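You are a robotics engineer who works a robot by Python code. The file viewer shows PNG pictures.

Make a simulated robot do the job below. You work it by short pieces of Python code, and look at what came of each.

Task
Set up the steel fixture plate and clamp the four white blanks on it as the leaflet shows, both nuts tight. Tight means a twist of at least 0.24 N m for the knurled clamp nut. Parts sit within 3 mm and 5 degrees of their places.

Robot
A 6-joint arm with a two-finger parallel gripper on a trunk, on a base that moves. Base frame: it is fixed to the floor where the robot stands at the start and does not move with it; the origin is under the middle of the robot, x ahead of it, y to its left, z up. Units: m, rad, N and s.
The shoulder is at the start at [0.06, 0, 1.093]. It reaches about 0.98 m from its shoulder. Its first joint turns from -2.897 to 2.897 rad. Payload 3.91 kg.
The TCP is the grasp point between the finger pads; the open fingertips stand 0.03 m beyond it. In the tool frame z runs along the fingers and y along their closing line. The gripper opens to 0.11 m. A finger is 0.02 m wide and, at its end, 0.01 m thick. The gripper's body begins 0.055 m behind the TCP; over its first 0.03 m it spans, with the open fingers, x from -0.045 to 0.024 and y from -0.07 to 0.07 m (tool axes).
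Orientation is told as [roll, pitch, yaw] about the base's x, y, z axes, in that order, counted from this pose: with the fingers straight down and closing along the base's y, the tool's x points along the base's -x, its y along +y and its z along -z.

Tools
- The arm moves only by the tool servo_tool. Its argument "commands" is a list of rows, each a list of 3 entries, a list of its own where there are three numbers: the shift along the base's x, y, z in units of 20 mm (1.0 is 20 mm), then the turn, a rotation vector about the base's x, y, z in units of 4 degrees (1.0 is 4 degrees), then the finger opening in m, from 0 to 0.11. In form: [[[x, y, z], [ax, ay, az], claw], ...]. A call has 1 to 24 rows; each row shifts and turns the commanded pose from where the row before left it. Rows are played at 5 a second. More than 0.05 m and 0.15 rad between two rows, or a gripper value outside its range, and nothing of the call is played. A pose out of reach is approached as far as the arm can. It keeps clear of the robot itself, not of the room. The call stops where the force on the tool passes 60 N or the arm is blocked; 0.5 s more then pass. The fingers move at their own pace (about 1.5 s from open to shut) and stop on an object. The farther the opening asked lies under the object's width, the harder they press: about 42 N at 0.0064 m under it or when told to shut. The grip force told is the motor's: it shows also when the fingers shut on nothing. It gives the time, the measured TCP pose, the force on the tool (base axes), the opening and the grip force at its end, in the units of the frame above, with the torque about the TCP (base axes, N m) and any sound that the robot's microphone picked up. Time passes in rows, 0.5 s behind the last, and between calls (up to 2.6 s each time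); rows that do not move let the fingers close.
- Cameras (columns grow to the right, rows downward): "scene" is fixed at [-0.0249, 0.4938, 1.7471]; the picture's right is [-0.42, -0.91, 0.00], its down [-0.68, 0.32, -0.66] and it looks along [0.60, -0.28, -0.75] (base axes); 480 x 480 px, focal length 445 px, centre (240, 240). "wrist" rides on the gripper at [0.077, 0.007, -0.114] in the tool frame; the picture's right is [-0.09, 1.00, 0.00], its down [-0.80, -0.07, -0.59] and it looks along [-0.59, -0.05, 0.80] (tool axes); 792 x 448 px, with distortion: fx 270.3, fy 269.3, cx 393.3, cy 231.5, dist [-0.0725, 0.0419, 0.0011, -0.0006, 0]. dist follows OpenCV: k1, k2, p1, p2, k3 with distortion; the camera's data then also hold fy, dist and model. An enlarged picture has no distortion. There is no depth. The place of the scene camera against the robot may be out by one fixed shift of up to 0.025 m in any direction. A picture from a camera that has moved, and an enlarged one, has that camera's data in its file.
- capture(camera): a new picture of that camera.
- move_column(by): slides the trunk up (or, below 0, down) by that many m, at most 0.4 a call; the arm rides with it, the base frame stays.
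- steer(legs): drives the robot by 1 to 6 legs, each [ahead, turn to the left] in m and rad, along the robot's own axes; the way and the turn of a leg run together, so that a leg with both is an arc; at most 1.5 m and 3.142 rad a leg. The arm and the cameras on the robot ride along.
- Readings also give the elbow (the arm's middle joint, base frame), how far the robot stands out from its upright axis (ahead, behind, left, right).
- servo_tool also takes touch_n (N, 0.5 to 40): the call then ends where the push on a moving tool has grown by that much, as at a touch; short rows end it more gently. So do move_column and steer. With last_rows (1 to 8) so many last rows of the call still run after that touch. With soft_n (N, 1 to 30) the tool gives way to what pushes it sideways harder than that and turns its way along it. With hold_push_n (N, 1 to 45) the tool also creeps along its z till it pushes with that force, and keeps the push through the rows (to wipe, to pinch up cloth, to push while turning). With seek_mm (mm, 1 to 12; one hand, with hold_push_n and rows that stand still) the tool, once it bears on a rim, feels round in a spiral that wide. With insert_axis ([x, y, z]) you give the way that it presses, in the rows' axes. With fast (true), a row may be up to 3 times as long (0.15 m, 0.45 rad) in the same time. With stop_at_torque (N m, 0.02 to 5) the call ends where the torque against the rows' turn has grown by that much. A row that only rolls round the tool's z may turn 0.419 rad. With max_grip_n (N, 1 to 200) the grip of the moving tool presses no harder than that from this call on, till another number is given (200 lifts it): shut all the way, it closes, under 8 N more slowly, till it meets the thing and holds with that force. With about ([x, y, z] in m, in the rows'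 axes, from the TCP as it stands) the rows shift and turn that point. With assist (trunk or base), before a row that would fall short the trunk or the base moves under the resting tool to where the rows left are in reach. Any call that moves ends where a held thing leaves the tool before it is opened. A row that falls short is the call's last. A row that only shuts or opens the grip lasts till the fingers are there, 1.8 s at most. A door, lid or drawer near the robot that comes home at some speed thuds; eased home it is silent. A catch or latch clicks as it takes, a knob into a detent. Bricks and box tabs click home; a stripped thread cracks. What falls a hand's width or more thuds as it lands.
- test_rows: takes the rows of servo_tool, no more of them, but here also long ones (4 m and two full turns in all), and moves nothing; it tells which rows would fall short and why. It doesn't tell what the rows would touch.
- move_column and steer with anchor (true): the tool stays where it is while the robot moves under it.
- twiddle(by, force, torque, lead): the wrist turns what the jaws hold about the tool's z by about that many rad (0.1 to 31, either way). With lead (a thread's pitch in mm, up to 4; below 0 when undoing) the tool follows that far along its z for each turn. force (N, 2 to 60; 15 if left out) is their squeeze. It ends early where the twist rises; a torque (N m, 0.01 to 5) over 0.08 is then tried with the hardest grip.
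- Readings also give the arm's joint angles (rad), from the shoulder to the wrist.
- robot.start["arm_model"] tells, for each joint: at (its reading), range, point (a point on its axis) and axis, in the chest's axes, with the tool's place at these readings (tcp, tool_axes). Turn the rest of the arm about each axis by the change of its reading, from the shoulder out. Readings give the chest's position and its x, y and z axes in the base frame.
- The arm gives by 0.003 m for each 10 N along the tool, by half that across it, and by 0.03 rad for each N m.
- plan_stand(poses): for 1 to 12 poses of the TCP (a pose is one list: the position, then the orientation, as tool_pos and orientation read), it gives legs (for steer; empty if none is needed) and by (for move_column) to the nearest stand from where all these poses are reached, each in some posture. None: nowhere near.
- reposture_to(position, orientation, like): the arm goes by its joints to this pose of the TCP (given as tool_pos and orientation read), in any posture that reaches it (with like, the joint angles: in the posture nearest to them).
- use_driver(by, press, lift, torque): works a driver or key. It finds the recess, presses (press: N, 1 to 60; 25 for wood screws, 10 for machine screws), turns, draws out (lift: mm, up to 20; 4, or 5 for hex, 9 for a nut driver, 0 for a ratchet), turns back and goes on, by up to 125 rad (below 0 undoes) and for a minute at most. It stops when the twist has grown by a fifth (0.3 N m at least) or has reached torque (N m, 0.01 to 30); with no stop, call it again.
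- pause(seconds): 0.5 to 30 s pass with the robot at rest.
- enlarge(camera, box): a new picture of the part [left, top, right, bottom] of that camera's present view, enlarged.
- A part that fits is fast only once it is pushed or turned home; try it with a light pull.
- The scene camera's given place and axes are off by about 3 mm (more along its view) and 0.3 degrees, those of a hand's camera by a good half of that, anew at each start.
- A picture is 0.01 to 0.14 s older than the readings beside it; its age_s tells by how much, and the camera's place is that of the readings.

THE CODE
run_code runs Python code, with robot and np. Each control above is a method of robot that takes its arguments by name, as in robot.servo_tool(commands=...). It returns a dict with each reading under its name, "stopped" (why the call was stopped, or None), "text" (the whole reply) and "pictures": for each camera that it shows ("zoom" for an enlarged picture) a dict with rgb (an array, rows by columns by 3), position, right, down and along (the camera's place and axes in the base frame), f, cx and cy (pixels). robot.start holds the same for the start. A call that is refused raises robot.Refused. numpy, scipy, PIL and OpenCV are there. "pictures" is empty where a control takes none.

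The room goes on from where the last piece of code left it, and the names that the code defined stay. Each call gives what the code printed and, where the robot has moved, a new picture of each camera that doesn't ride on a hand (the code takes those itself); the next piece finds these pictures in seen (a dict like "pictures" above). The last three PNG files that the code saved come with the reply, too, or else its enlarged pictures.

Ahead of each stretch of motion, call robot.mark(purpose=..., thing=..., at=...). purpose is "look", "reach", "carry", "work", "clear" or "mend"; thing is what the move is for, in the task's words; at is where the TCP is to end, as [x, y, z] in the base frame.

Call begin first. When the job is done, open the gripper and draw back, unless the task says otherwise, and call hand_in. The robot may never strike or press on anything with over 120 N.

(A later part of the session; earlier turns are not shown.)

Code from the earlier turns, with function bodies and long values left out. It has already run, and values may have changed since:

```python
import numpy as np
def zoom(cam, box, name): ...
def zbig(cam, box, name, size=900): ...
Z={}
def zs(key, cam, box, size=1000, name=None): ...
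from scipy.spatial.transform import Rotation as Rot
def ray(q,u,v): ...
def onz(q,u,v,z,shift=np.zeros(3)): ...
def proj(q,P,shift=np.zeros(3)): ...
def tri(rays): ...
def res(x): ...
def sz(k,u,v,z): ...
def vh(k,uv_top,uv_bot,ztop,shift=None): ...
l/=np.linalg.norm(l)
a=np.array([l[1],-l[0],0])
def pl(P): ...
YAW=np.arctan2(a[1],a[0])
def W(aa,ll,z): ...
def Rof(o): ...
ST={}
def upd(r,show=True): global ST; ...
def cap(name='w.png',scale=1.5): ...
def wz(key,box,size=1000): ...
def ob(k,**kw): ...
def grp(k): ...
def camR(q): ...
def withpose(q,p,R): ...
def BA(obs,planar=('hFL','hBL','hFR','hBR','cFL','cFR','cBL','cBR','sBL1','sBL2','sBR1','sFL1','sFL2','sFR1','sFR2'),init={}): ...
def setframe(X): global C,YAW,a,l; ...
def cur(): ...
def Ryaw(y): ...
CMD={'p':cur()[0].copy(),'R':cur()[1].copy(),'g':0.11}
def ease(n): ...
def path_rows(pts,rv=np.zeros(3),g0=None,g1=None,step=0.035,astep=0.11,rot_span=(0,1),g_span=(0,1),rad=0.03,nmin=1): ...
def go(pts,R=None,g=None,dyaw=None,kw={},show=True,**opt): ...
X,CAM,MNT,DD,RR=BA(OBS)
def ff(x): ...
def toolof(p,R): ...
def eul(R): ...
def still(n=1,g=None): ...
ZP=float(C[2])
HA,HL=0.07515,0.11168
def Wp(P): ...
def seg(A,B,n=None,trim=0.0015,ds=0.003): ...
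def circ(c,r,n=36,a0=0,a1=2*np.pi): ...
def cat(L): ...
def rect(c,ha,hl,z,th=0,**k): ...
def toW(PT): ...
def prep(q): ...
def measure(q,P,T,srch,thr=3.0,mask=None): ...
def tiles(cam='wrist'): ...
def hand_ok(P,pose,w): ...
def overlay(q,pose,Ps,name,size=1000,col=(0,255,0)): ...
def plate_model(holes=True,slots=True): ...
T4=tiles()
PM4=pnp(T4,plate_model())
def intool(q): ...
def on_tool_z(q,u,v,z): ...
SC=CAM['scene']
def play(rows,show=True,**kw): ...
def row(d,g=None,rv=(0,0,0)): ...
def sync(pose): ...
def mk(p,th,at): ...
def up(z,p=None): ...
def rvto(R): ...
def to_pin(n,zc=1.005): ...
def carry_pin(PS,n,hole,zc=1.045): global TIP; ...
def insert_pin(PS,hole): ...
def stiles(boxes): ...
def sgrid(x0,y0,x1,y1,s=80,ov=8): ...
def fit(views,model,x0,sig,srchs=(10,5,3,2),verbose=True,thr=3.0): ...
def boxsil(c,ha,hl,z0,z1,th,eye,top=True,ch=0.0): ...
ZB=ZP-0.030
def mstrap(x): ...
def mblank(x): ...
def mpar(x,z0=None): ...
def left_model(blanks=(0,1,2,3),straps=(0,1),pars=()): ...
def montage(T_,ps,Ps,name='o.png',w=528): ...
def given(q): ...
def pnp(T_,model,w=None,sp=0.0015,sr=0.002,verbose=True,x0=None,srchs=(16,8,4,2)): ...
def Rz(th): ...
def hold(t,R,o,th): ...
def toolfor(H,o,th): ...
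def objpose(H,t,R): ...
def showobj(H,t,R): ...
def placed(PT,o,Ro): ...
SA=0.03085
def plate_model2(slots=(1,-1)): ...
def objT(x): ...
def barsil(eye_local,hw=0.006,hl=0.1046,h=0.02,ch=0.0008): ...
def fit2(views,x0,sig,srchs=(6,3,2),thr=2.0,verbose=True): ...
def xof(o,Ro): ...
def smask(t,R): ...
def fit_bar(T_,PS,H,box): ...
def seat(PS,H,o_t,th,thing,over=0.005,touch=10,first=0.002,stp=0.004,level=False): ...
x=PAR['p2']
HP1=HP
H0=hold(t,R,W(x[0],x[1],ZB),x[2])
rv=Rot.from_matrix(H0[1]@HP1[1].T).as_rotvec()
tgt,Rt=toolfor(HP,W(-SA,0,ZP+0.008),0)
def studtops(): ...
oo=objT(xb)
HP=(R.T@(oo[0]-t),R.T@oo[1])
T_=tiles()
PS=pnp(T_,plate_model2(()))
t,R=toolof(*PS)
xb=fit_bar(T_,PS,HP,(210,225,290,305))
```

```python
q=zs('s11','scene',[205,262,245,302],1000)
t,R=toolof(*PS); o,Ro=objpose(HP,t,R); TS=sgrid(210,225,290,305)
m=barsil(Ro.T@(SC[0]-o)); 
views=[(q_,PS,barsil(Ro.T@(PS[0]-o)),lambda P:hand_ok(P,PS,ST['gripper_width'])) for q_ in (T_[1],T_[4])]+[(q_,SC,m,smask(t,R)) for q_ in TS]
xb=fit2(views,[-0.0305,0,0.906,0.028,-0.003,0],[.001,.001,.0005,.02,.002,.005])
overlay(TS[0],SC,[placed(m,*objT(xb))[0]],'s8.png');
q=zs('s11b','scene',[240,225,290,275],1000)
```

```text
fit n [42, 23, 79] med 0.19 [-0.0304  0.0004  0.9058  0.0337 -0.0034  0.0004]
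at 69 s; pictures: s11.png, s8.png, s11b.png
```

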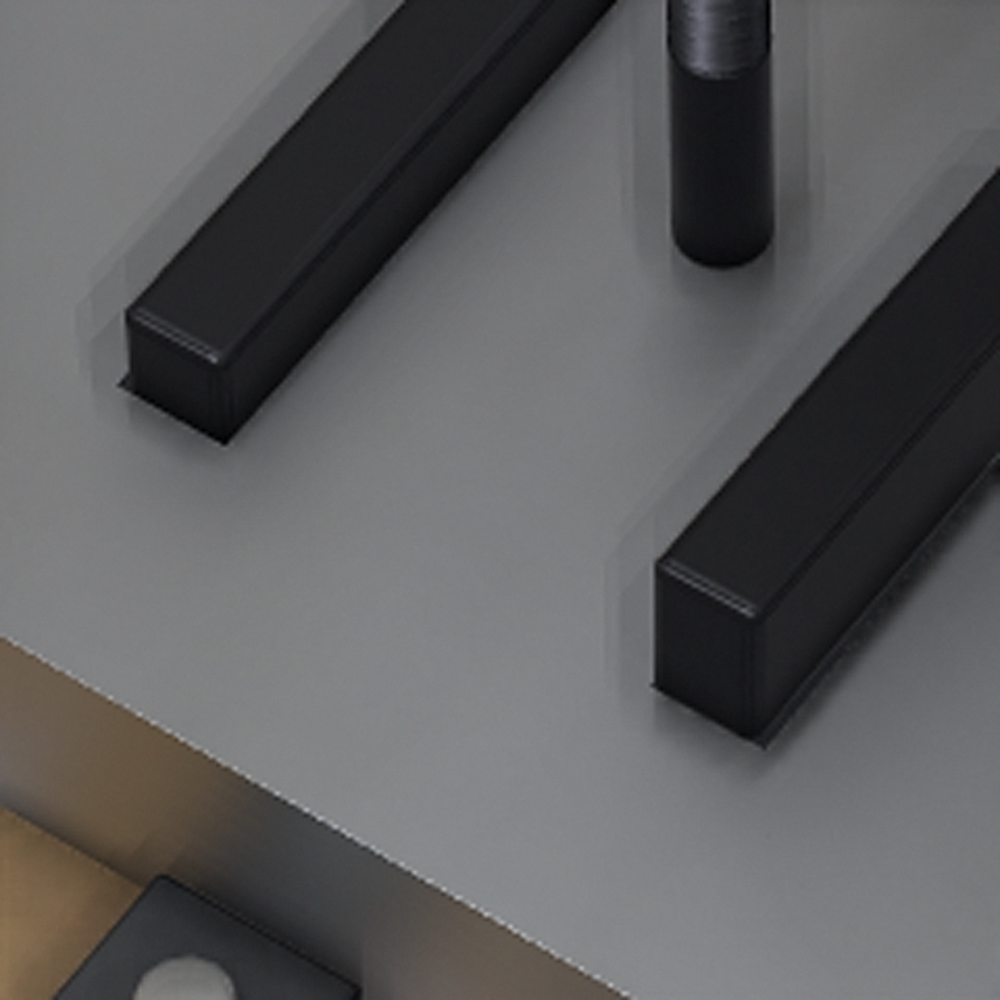

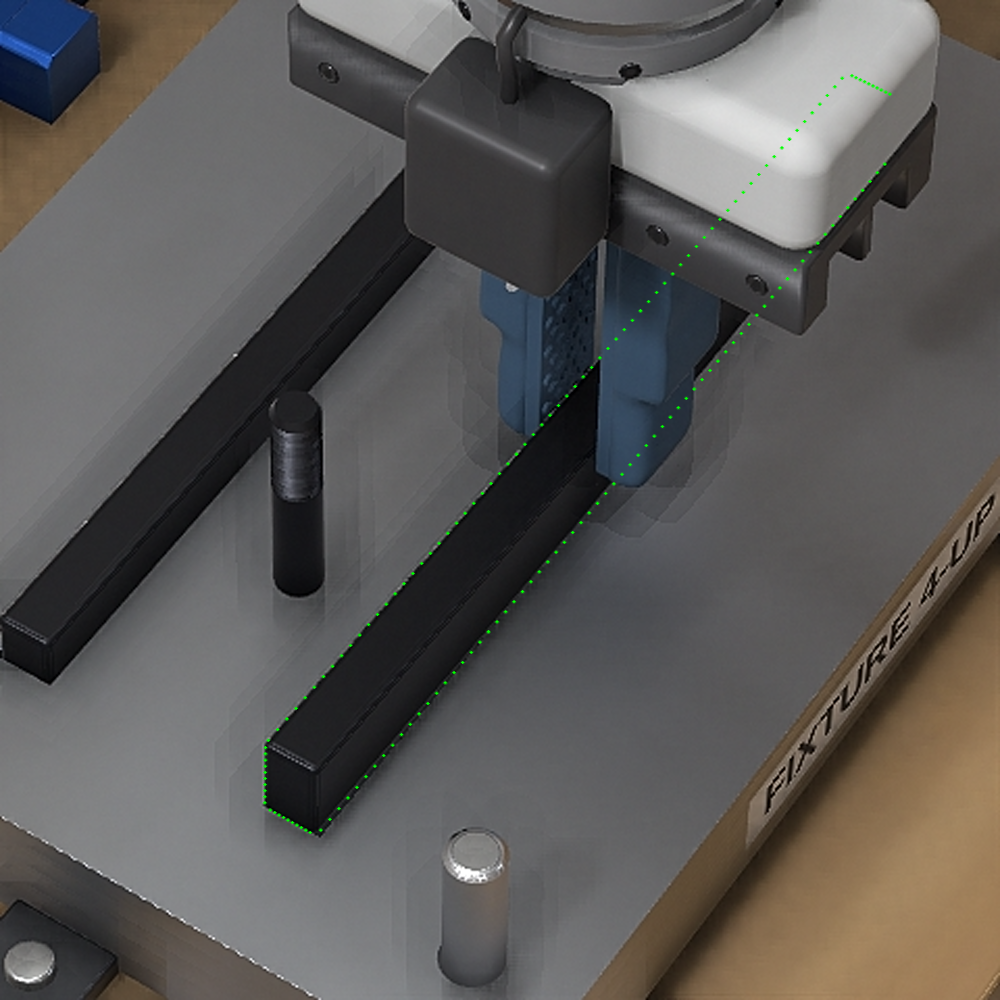

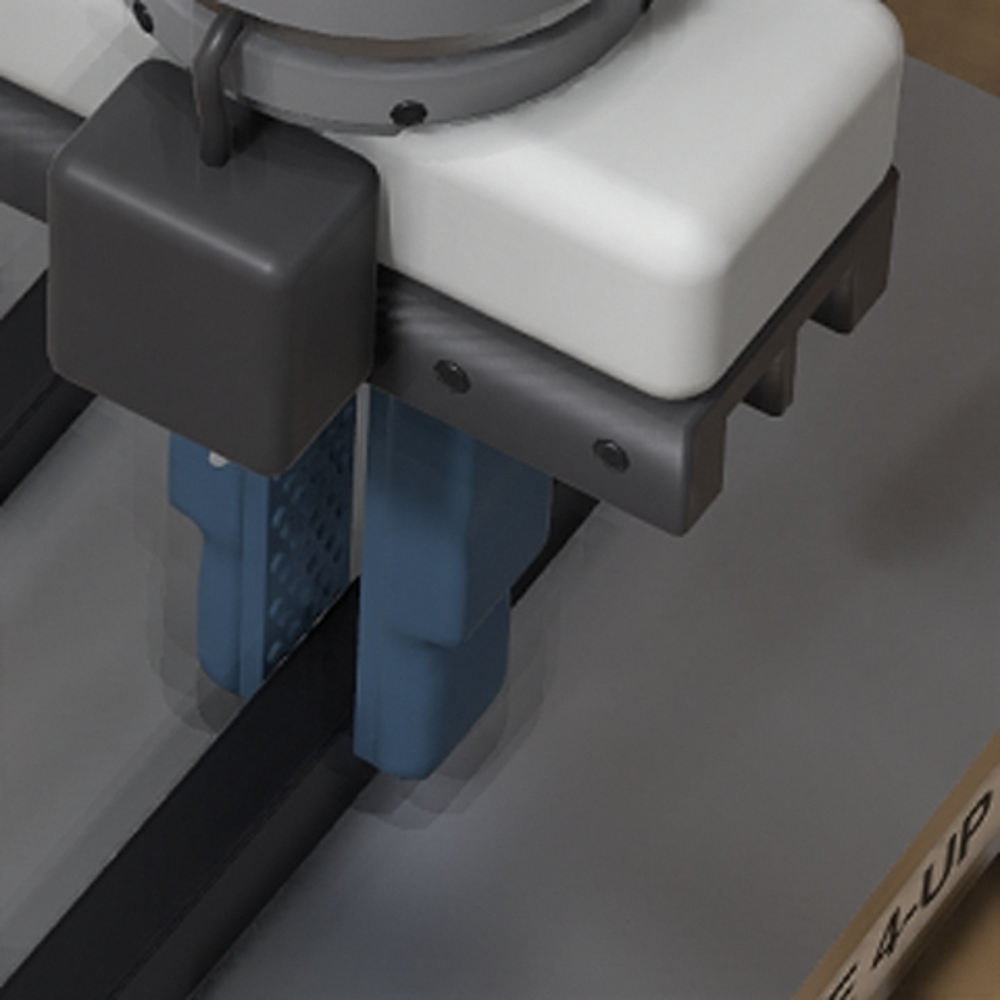

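```python
t,R=sync(PS); mk('mend','parallel',t-[0,0,0.0035])
r=play([row(-0.0006*a-0.0011*l,rv=(0,0,0.001))]+[row([0,0,-0.002]) for _ in range(4)],touch_n=15)
T_=tiles(); PS=pnp(T_,plate_model2(())); t,R=toolof(*PS); o,Ro=showobj(HP,t,R)
q=zs('s11','scene',[205,262,245,302],1000)
```

```text
t 71.3 stop stopped in row 5: the force on the tool changed by as much as was asked; the commanded pose now lies on the row's line, as far along as the tool got pos [0.5796, 0.1778, 0.9439] pl [-0.029   0.002   0.9439] ori [0.003, 0.0, 2.115] F [0.2, 0.6, -2.6] T [0.12, 0.06, -0.04] w 0.0119 g 42.3
   > joints allow a turn about the tool's z of: [4.712, -1.222]
   > stopped in row 5: the force on the tool changed by as much as was asked; the commanded pose now lies on the row's line, as far along as the tool got
pnp n 110 med 0.06 d [ 0.2588  0.1555 -0.0058 -0.5202 -0.4373  0.1403]
obj [-0.031  -0.0022  0.902 ] rot(a,l,z) [-0.0024 -0.0054 -0.0002]
at 71 s; pictures: scene, s11.png
```

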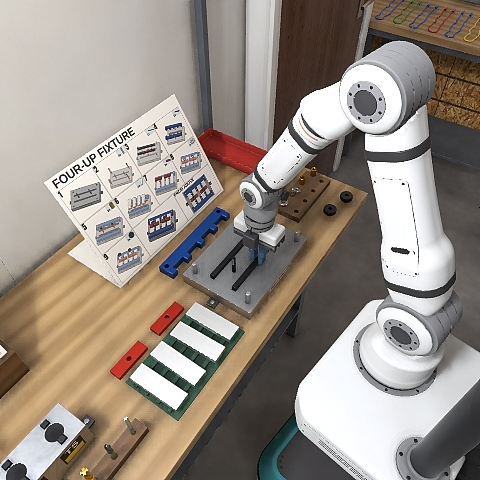

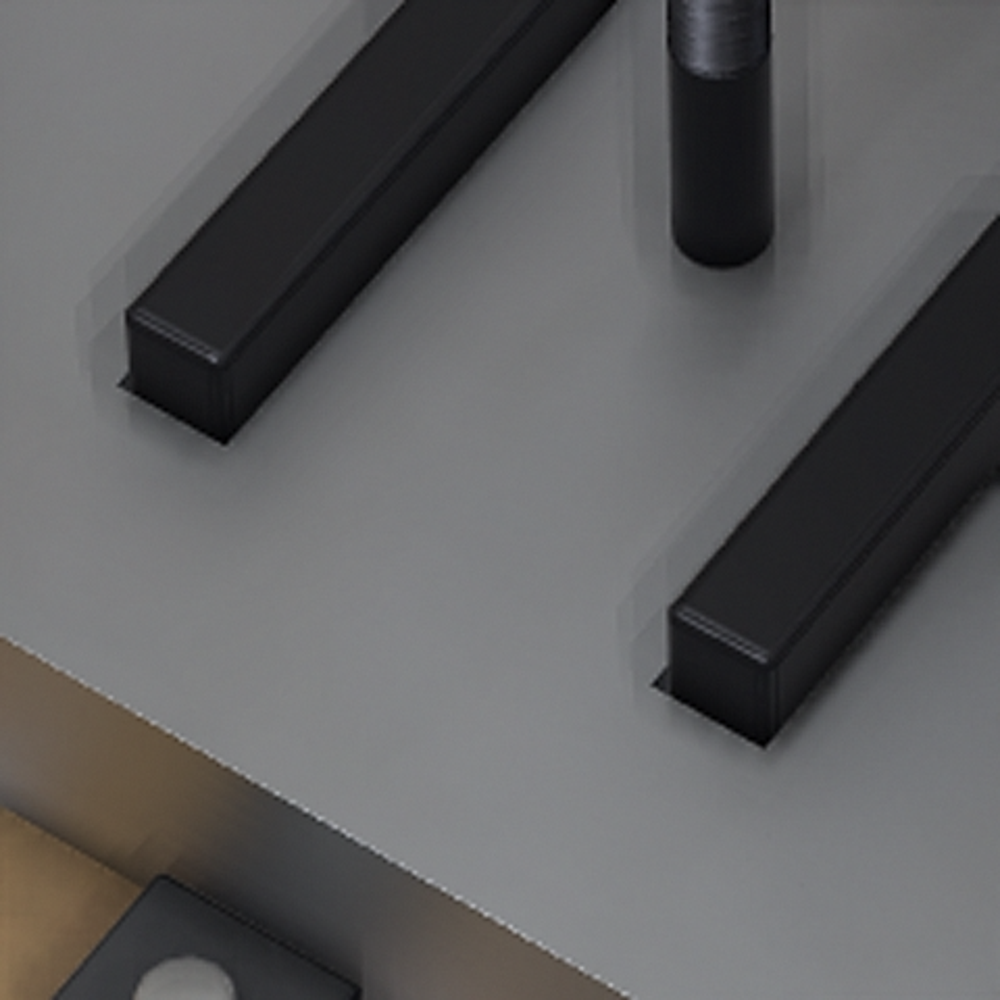

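```python
q=withpose(Z['s10'],*SC)
h1=pl(onz(q,148,823,0.9008));h2=pl(onz(q,793,144,0.9008)); c=(h1+h2)/2; u=(h1-h2)/np.linalg.norm(h1-h2); th=np.arctan2(-u[0],u[1]); print(c,th,np.linalg.norm(h1-h2))
def loc(P,c,th): return Rz(th).T@(pl(P)-[c[0],c[1],0])
for n,uv,z in [('bl',(49,835),.9008),('br',(771,86),.9008),('fl',(167,897),.9008),('fr',(881,135),.9008),('blb',(61,892),ZB),('t1a',(233,989),ZB),('t1b',(290,926),ZB),('t2a',(411,794),ZB),('t2b',(465,734),ZB),('t3a',(580,610),ZB),('t3b',(631,555),ZB),('t4a',(739,435),ZB),('t4b',(788,381),ZB),('t5a',(890,270),ZB),('t5b',(936,219),ZB),('t3r',(524,582),ZB),('t3top',(579,543),.9008),('t3top2',(621,497),.9008)]:
    print(n,loc(onz(q,*uv,z),c,th))
q=zs('s12','scene',[235,145,315,225])
```

```text
[0.1525 0.0189 0.9008] 0.023036222577805122 0.22307083366521666
bl [0.0144 0.1244 0.9008]
br [ 0.0143 -0.1237  0.9008]
fl [-0.0146  0.1238  0.9008]
fr [-0.0146 -0.1242  0.9008]
blb [0.0155 0.1236 0.8808]
t1a [-0.0281  0.1239  0.8808]
t1b [-0.028   0.1057  0.8808]
t2a [-0.0281  0.0662  0.8808]
t2b [-0.0279  0.0479  0.8808]
t3a [-0.0282  0.0085  0.8808]
t3b [-0.0283 -0.0095  0.8808]
t4a [-0.028  -0.0493  0.8808]
t4b [-0.0279 -0.0678  0.8808]
t5a [-0.028  -0.107   0.8808]
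t5b [-0.0279 -0.1254  0.8808]
t3r [-0.0139  0.0086  0.8808]
t3top [-0.0284  0.007   0.9008]
t3top2 [-0.0283 -0.0079  0.9008]
at 71 s; pictures: s12.png
```

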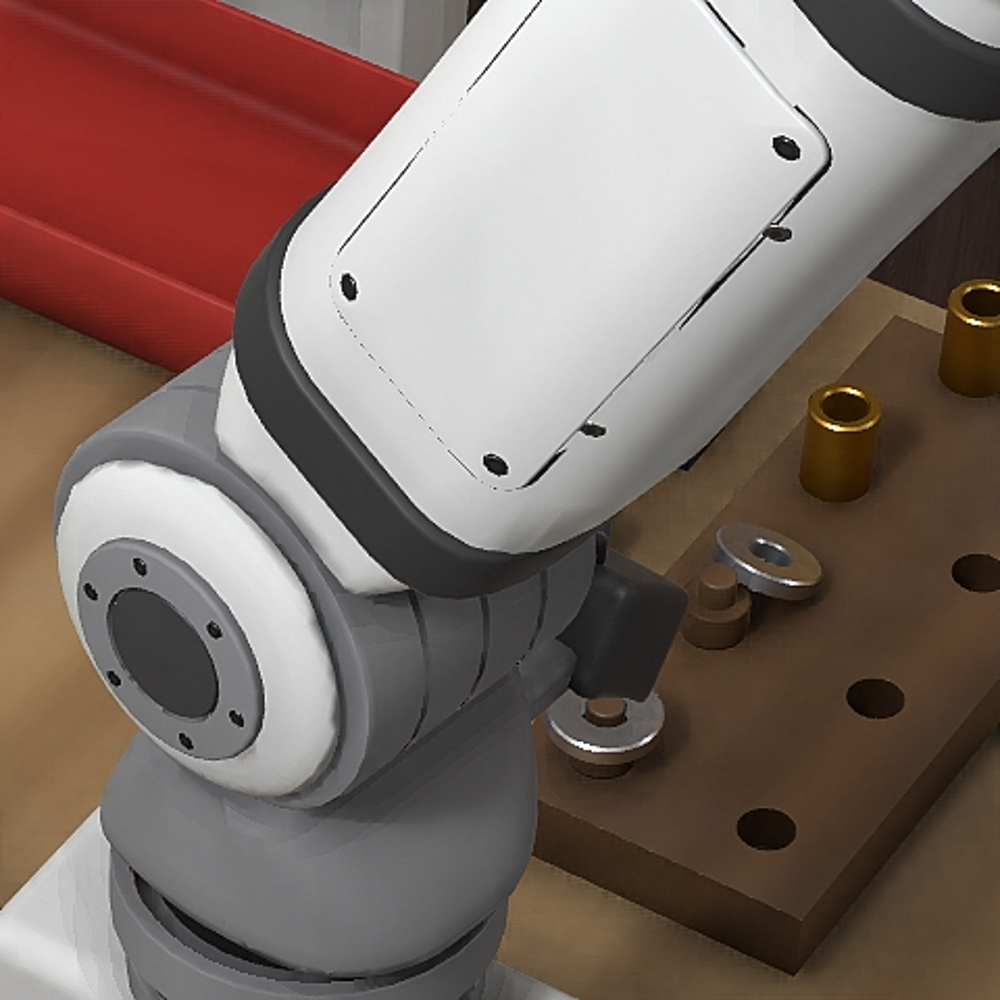

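```python
TP=0.0579
def comb_local(rh=0.0066,hs=0.0143,tt=0.0283,h=0.02,holes=True):
    L=[seg((hs,-0.124,h),(hs,0.124,h),60),seg((-hs,0.124,h),(hs,0.124,h),10),seg((-hs,-0.124,h),(hs,-0.124,h),10)]
    for k in range(-2,3): L.append(seg((-tt,k*TP-0.0075,h),(-tt,k*TP+0.0075,h),6,trim=0.001))
    for k in range(-2,2): L.append(seg((-hs,k*TP+0.0095,h),(-hs,(k+1)*TP-0.0095,h),10))
    if holes: L+=[circ((0,s*HL,h),rh,28) for s in (1,-1)]
    return cat(L)
def mcomb(x,z=None,**k): return placed(comb_local(**k),W(x[0],x[1],ZB if z is None else z),Rz(YAW+x[2]))
V=[(q,PM4) for q in T4]
mk4=lambda P:hand_ok(P,PM4,0.0105)
c1=fit([(Z['s10'],SC),(Z['w1a'],CAM[grp('w1a')])]+[(q,PM4,mk4) for q in T4],lambda x:mcomb(x,rh=x[3],hs=x[4],tt=x[5],h=x[6]),[0.1527,0.0188,0.0235,0.0066,0.0143,0.0283,0.02],[.001,.001,.005,.001,.001,.001,.001],srchs=(5,3,2))
c2=fit([(Z['s0c'],SC),(Z['s0b'],SC),(Z['w1b'],CAM[grp('w1a')])]+[(q,PM4,mk4) for q in T4],lambda x:mcomb(x,rh=c1[3],hs=c1[4],tt=c1[5],h=c1[6]),[0.0902,-0.2758,0.024],[.002,.002,.01],srchs=(6,3,2))
print(c1*1000)
CK=dict(rh=c1[3],hs=c1[4],tt=c1[5],h=c1[6])
overlay(Z['s0c'],SC,[mcomb(c1,**CK)[0],mcomb(c2,**CK)[0]],'o.png',1300)
q=withpose(Z['s0b'],*SC)
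print('holder',vh('s0b',(238,735),(232,788),0.897),[pl(onz(q,*uv,0.8968)) for uv in ((238,735),(632,250),(332,128))],pl(onz(q,232,788,ZB)))
```

```text
fit n 389 med 0.2 [0.1525 0.0189 0.0232 0.0064 0.0147 0.0287 0.0199]
fit n 512 med 0.23 [ 0.0893 -0.2756  0.0205]
[152.5092  18.8999  23.237    6.4144  14.7419  28.7207  19.8593]
holder 0.016561197103115172 [array([-0.0392, -0.1954,  0.8968]), array([-0.0388, -0.386 ,  0.8968]), array([ 0.0407, -0.3855,  0.8968])] [-0.0398 -0.195   0.8808]
at 71 s; pictures: o.png
```

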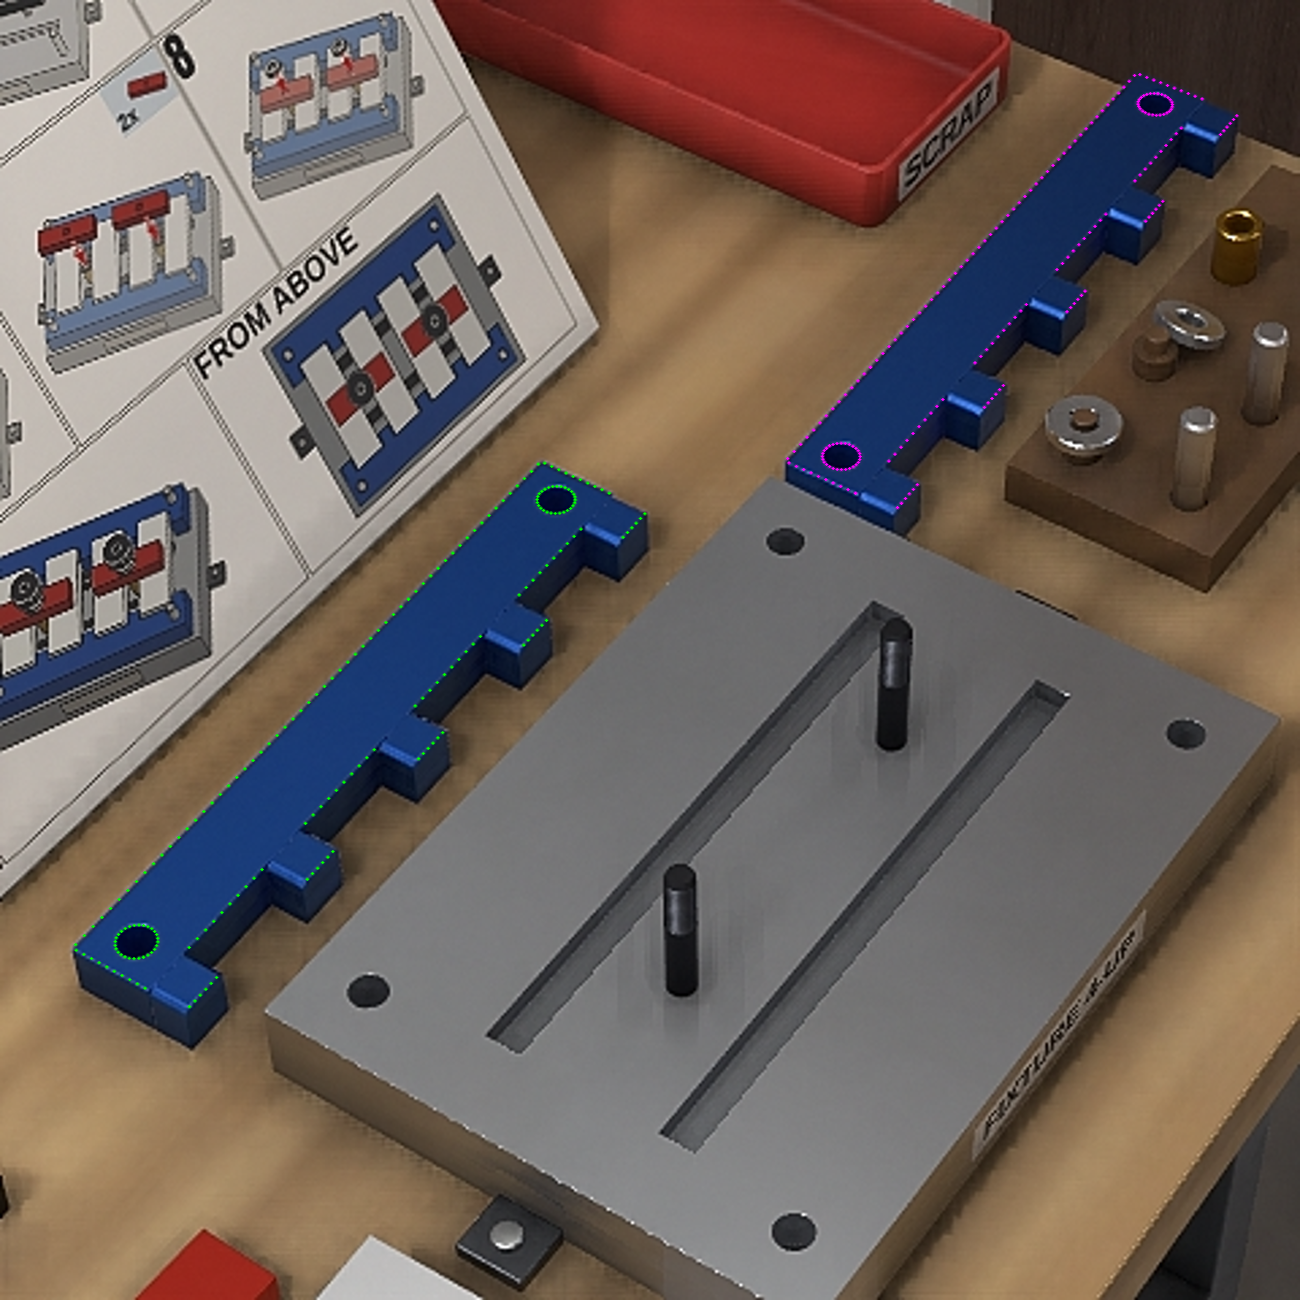

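```python
def cylsil(c,r,z0,z1,eye,n=12):
    e=np.array(eye[:2])-c[:2];D=np.linalg.norm(e);b=np.arctan2(e[1],e[0]);g=np.arccos(min(r/D,1))
    return cat([seg(np.r_[c[:2]+r*np.array([np.cos(b+s*g),np.sin(b+s*g)]),z0],np.r_[c[:2]+r*np.array([np.cos(b+s*g),np.sin(b+s*g)]),z1],n) for s in(1,-1)])
STUD=[W(0,TP,0.9622),W(0,-TP,0.9622)]
def studs(eye,z0=ZP+0.002,r=0.0049): return cat([cylsil(s,r,z0,0.9600,eye) for s in STUD])
def partops(): return toW(cat([seg((s*SA+k*0.0057,-0.104,ZP+0.0115),(s*SA+k*0.0057,0.104,ZP+0.0115),40) for s in(1,-1) for k in (1,-1)]))
mdl=cat([plate_model2(()),studs(PS[0])]); PS=pnp(T_,mdl); t,R=sync(PS); print(pl(t))
mk('clear','parallel',up(CMD['p'][2]+0.03))
play(still(1,0.026),show=False)
def combgrip(c): return W(c[0],c[1],0)+Rz(YAW+c[2])@np.array([-0.007,0,0.9008-0.0068+0.03])
tgt=combgrip(c1); mk('reach','comb',tgt); Rt=Ryaw(YAW+np.pi/2+c1[2])
go([up(0.995),up(0.995,tgt),tgt],R=Rt,g=0.056,g0=0.026,g_span=(0.15,0.4),step=0.026,rad=0.03,rot_span=(0.2,0.8))
T_=tiles(); mdl=cat([plate_model2(()),studs(given(T_[0])[0]),mcomb(c1,**CK)]); PS=pnp(T_,mdl); t,R=toolof(*PS); print(pl(t),eul(R)-[0,0,YAW+np.pi/2+c1[2]],'tgt in tool',R.T@(tgt-t))
montage(T_,PS,mdl[0]); q=zs('s9','scene',[190,205,300,315]);
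```

```text
pnp n 128 med 0.06 d [-0.806   2.0801  0.0292 -0.6439 -0.036   0.1186]
[-0.0309  0.0004  0.9442]
t 74.7 stop None pos [0.7209, 0.2844, 0.9239] pl [0.147  0.0206 0.9239] ori [0.003, -0.003, 2.134] F [-0.3, 0.6, 0.7] T [-0.02, -0.01, 0.02] w 0.0556 g 0.1
   > joints allow a turn about the tool's z of: [4.712, -1.222]
pnp n 85 med 0.34 d [-0.4653  0.4301 -0.2168  0.4426 -0.3173 -1.1074]
[0.1428 0.0189 0.923 ] [ 0.0003 -0.0027 -0.0041] tgt in tool [ 0.0002 -0.0027 -0.001 ]
at 75 s; pictures: scene, o.png, s9.png
```

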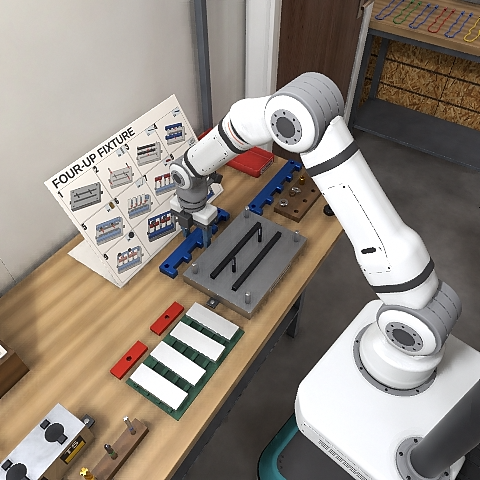

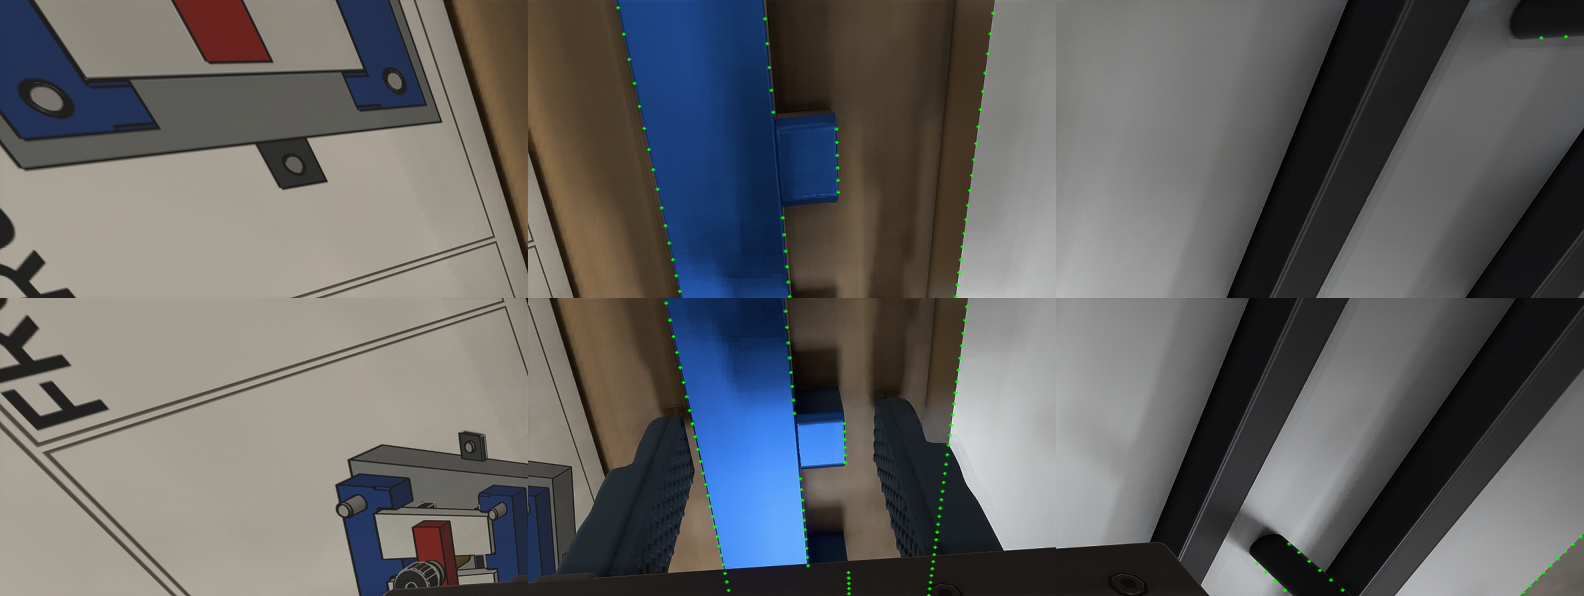

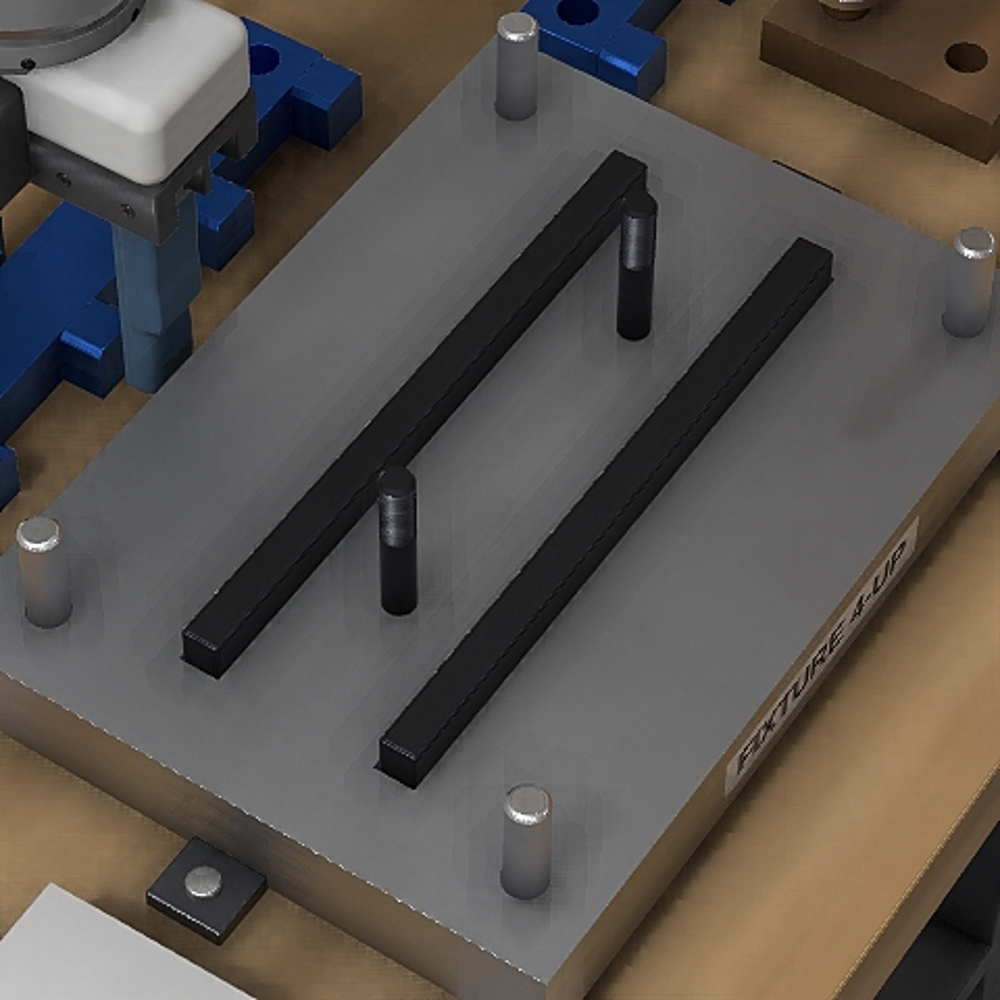

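```python
def comb_local(rh=0.0064,hs=0.0146,tt=0.0286,h=0.02,holes=True):
    L=[seg((hs,-0.124,h),(hs,0.124,h),60),seg((-hs,0.124,h),(hs,0.124,h),10),seg((-hs,-0.124,h),(hs,-0.124,h),10)]
    for k in range(-2,3): L.append(seg((-tt,k*TP-0.0075,h),(-tt,k*TP+0.0075,h),6,trim=0.001))
    for k in range(-2,2): L.append(seg((-hs,k*TP+0.0095,h),(-hs,(k+1)*TP-0.0095,h),10))
    if holes: L+=[circ((0,s*HL,h),rh,28) for s in (1,-1)]
    return cat(L)
CK={}
t,R=sync(PS); mk('reach','comb',tgt)
play([row(tgt-t,rv=rvto(Rt)),row([0,0,0]),row([0,0,0],0.0)])
def fit_comb(T_,PS,x0,box,sig=(.001,.001,.0005,.005,.003,.005),name='s8.png',srchs=(6,3,2)):
    t,R=toolof(*PS); TS=sgrid(*box); m=comb_local()
    views=[(q,PS,m,lambda P:hand_ok(P,PS,ST['gripper_width'])) for q in T_]+[(q,SC,m,smask(t,R)) for q in TS]
    x=fit2(views,x0,sig,srchs=srchs); print('prior',np.array(x0))
    q=zs('sc','scene',list(box),1100,name=name); overlay(q,SC,[placed(m,*objT(x))[0],plate_model2(())[0]],name,1100)
    return x
T_=tiles(); mdl=cat([plate_model2(()),studs(given(T_[0])[0]),partops()]); PS=pnp(T_,mdl); t,R=sync(PS)
xc=fit_comb(T_,PS,[c1[0],c1[1],ZB,0,0,c1[2]],(150,195,240,285),sig=(.001,.001,.0001,.0005,.0005,.005))
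oo=objT(xc); HC=(R.T@(oo[0]-t),R.T@oo[1]); print(HC)
tgt,Rt=toolfor(HC,W(HA,0,0.9505),0); mk('carry','comb',tgt)
zc=tgt[2]+0.012
go([up(zc),up(zc,tgt),tgt],R=Rt,step=0.02,rad=0.02,rot_span=(0.3,0.8))
T_=tiles(); mdl=cat([plate_model2(()),studs(given(T_[0])[0]),partops()]); PS=pnp(T_,mdl); t,R=toolof(*PS); o,Ro=showobj(HC,t,R)
xc=fit_comb(T_,PS,xof(o,Ro),(170,185,270,285),name='s8b.png')
montage(T_,PS,[mdl[0],placed(comb_local(),*objT(xc))[0]])
```

```text
t 76.6 stop None pos [0.7231, 0.2851, 0.924] pl [0.1492 0.0201 0.924 ] ori [0.005, -0.004, 2.141] F [-1.1, -0.1, 0.3] T [0.2, 0.07, 0.11] w 0.0437 g 42.1
   > mean force: [-0.2, -0.53, -0.1]
   > joints allow a turn about the tool's z of: [4.712, -1.222]
pnp n 86 med 0.11 d [-0.7869  0.2478  0.3632 -0.3328 -0.1958 -0.2701]
fit n [0, 20, 0, 0, 22, 0, 96, 94, 96, 94] med 0.37 [ 0.1537  0.0191  0.8808  0.     -0.0003  0.0237]
prior [0.1525 0.0189 0.8808 0.     0.     0.0232]
(array([-0.0005, -0.0067,  0.0432]), array([[ 0.0034, -1.    , -0.0027],
       [-1.    , -0.0034,  0.0021],
       [-0.0021,  0.0027, -1.    ]]))
t 79.0 stop None pos [0.6672, 0.2288, 0.9959] pl [0.0723 0.0006 0.9959] ori [0.002, 0.003, 2.117] F [-0.3, 1.3, -4.6] T [-0.01, 0.02, 0.02] w 0.0437 g 41.8
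   > joints allow a turn about the tool's z of: [4.712, -1.222]
pnp n 186 med 0.18 d [ 0.1258  2.23   -0.3892  1.3273  1.0383 -0.87  ]
obj [ 0.0763 -0.0001  0.9529] rot(a,l,z) [-0.0052  0.0005 -0.0012]
fit n [0, 16, 0, 0, 16, 0, 78, 68, 81, 69] med 0.22 [ 0.0763 -0.0004  0.9524 -0.0053 -0.0062  0.0005]
prior [ 0.0763 -0.0001  0.9529 -0.0052  0.0005 -0.0012]
at 79 s; pictures: scene, s8.png, s8b.png, o.png
```

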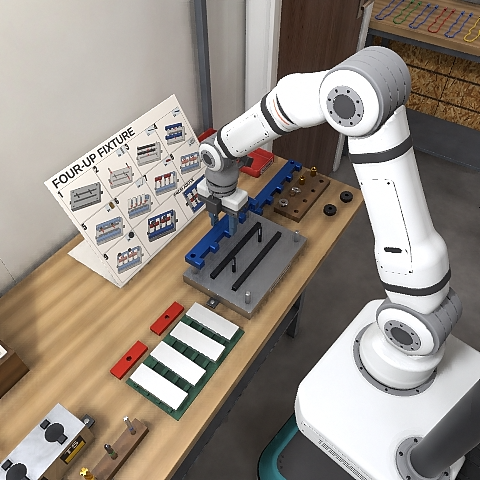

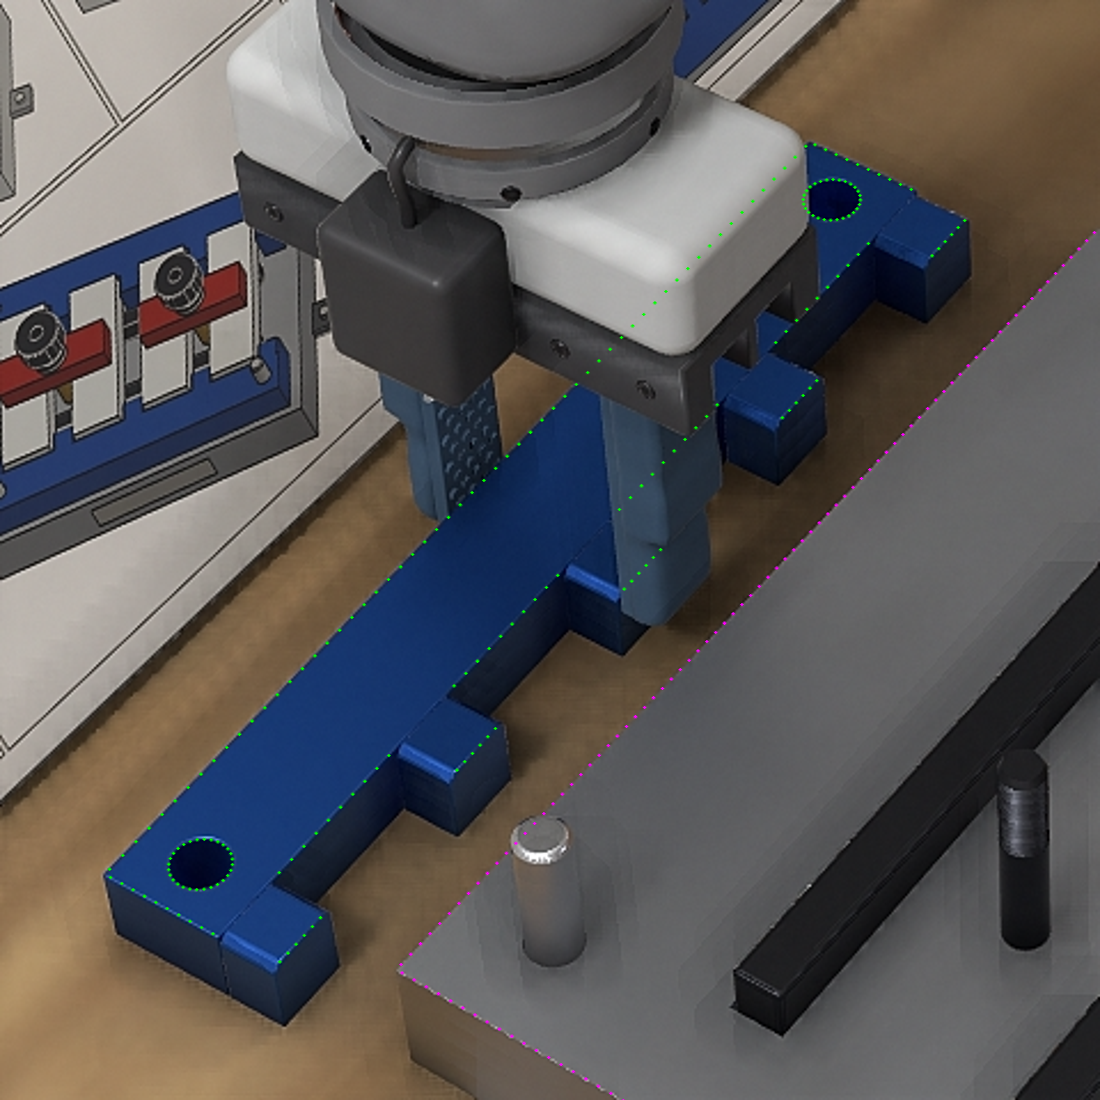

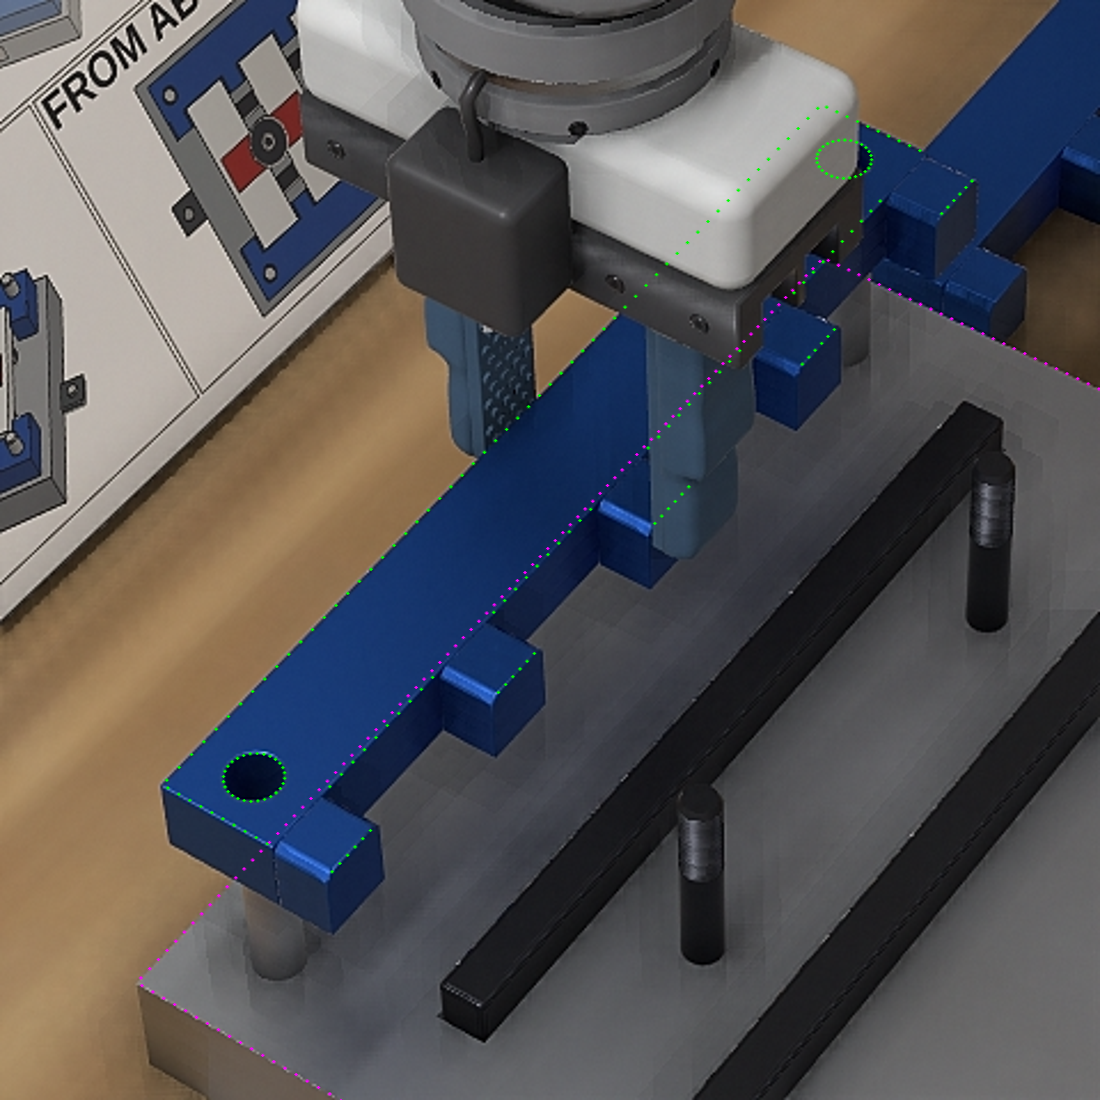

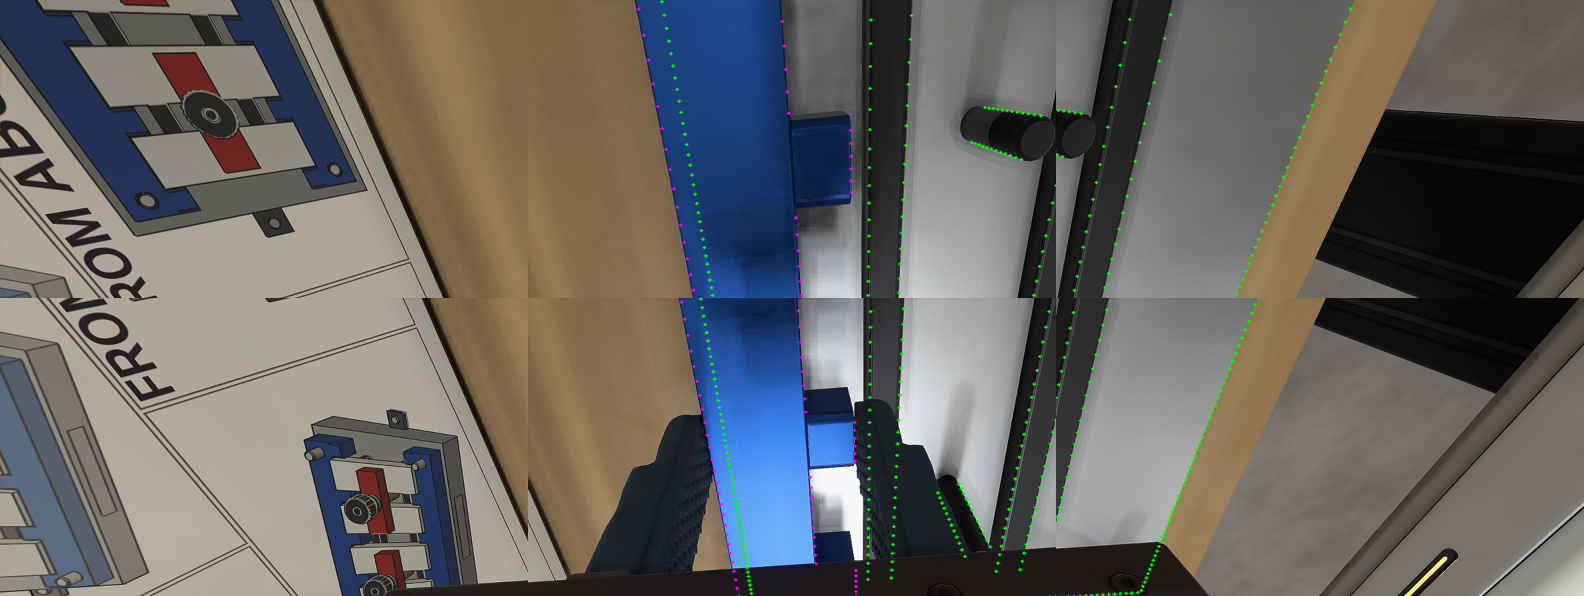

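```python
q=withpose(Z['s9'],*SC)
for uv in ((39,530),(518,22),(528,799),(974,240)): print(pl(onz(q,*uv,0.9448)))
t,R=sync(PS); oo=objT(np.r_[xc[:3],xc[3],-0.002,xc[5]*0.5]); HC=(R.T@(oo[0]-t),R.T@oo[1])
tgt,Rt=toolfor(HC,W(HA,0,0.9470),0); mk('carry','comb',tgt)
play([row(tgt-t,rv=rvto(Rt)*0.8)])
T_=tiles(); mdl=cat([plate_model2(()),studs(given(T_[0])[0]),partops()]); PS=pnp(T_,mdl); t,R=toolof(*PS); o,Ro=showobj(HC,t,R)
xc=fit_comb(T_,PS,xof(o,Ro),(170,185,270,285),name='s8b.png')
```

```text
[0.0749 0.1119 0.9448]
[ 0.0751 -0.1121  0.9448]
[-0.0752  0.1109  0.9448]
[-0.075  -0.1114  0.9448]
t 79.5 stop None pos [0.666, 0.2289, 0.9904] pl [0.0714 0.0013 0.9904] ori [0.002, 0.003, 2.117] F [-0.7, 0.0, -5.0] T [0.0, 0.0, 0.0] w 0.0437 g 42.6
   > joints allow a turn about the tool's z of: [4.712, -1.222]
pnp n 179 med 0.19 d [ 0.1703  1.5894  0.9007 -0.0764  1.7306 -1.2878]
obj [ 0.0757 -0.0002  0.9475] rot(a,l,z) [-0.0043 -0.0034 -0.0002]
fit n [0, 21, 0, 0, 22, 0, 80, 72, 83, 74] med 0.3 [ 0.0758 -0.0002  0.9473 -0.0063 -0.0092 -0.0002]
prior [ 0.0757 -0.0002  0.9475 -0.0043 -0.0034 -0.0002]
at 80 s; pictures: scene, s8b.png
```

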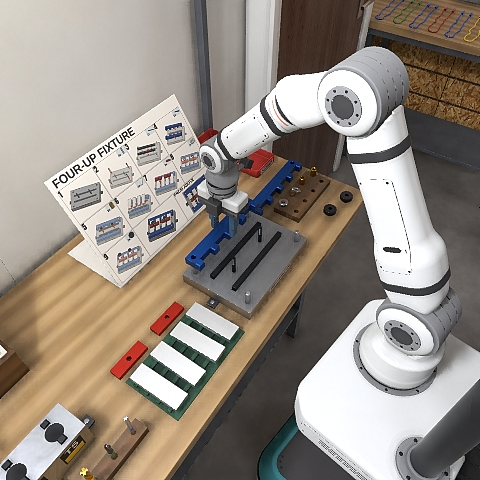

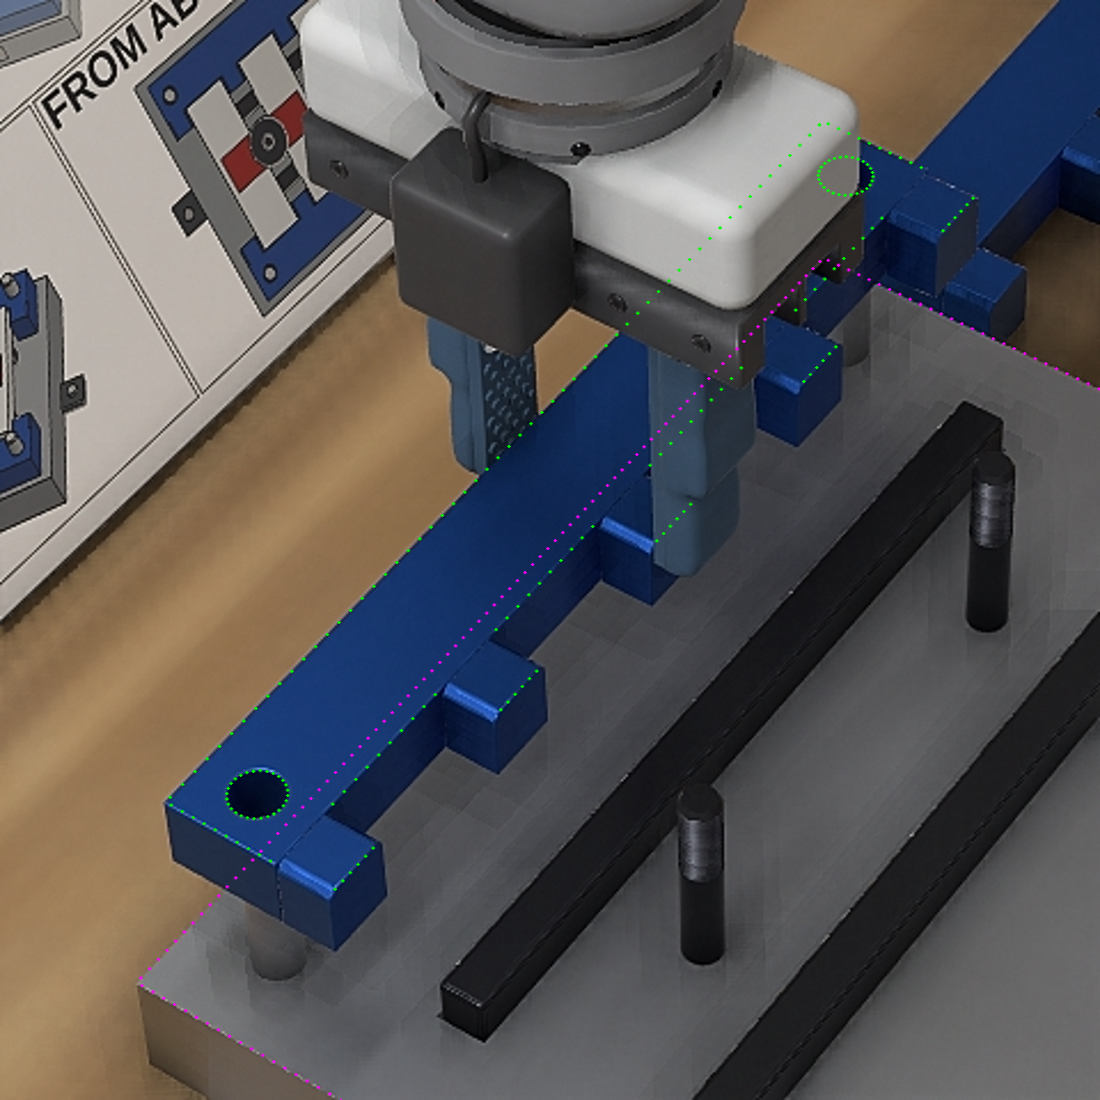

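```python
t,R=sync(PS); mk('carry','comb',t-[0,0,0.0365])
r=play([row(-0.0005*a+0.0001*l-[0,0,0.001])]+[row([0,0,-0.004]) for _ in range(10)],touch_n=12)
T_=tiles(); mdl=cat([plate_model2(()),studs(given(T_[0])[0]),partops()]); PS=pnp(T_,mdl); t,R=toolof(*PS); o,Ro=showobj(HC,t,R)
xc=fit_comb(T_,PS,xof(o,Ro),(170,190,270,290),name='s8b.png')
```

```text
t 82.5 stop stopped in row 11: the force on the tool changed by as much as was asked; the commanded pose now lies on the row's line, as far along as the tool got pos [0.6645, 0.2292, 0.9547] pl [0.0702 0.0023 0.9547] ori [0.003, -0.002, 2.119] F [0.6, -1.1, -2.2] T [0.11, 0.04, -0.02] w 0.0437 g 41.9
   > joints allow a turn about the tool's z of: [4.712, -1.222]
   > stopped in row 11: the force on the tool changed by as much as was asked; the commanded pose now lies on the row's line, as far along as the tool got
pnp n 169 med 0.12 d [ 0.2326  2.0342 -0.1524 -1.4486  1.8808 -0.7576]
obj [0.0745 0.0001 0.9096] rot(a,l,z) [ 0.0001  0.     -0.0004]
fit n [0, 24, 0, 0, 21, 0, 61, 59, 75, 72] med 0.39 [ 0.075  -0.0003  0.9098 -0.0044 -0.0067 -0.0005]
prior [ 0.0745  0.0001  0.9096  0.0001  0.     -0.0004]
at 83 s; pictures: scene, s8b.png
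```

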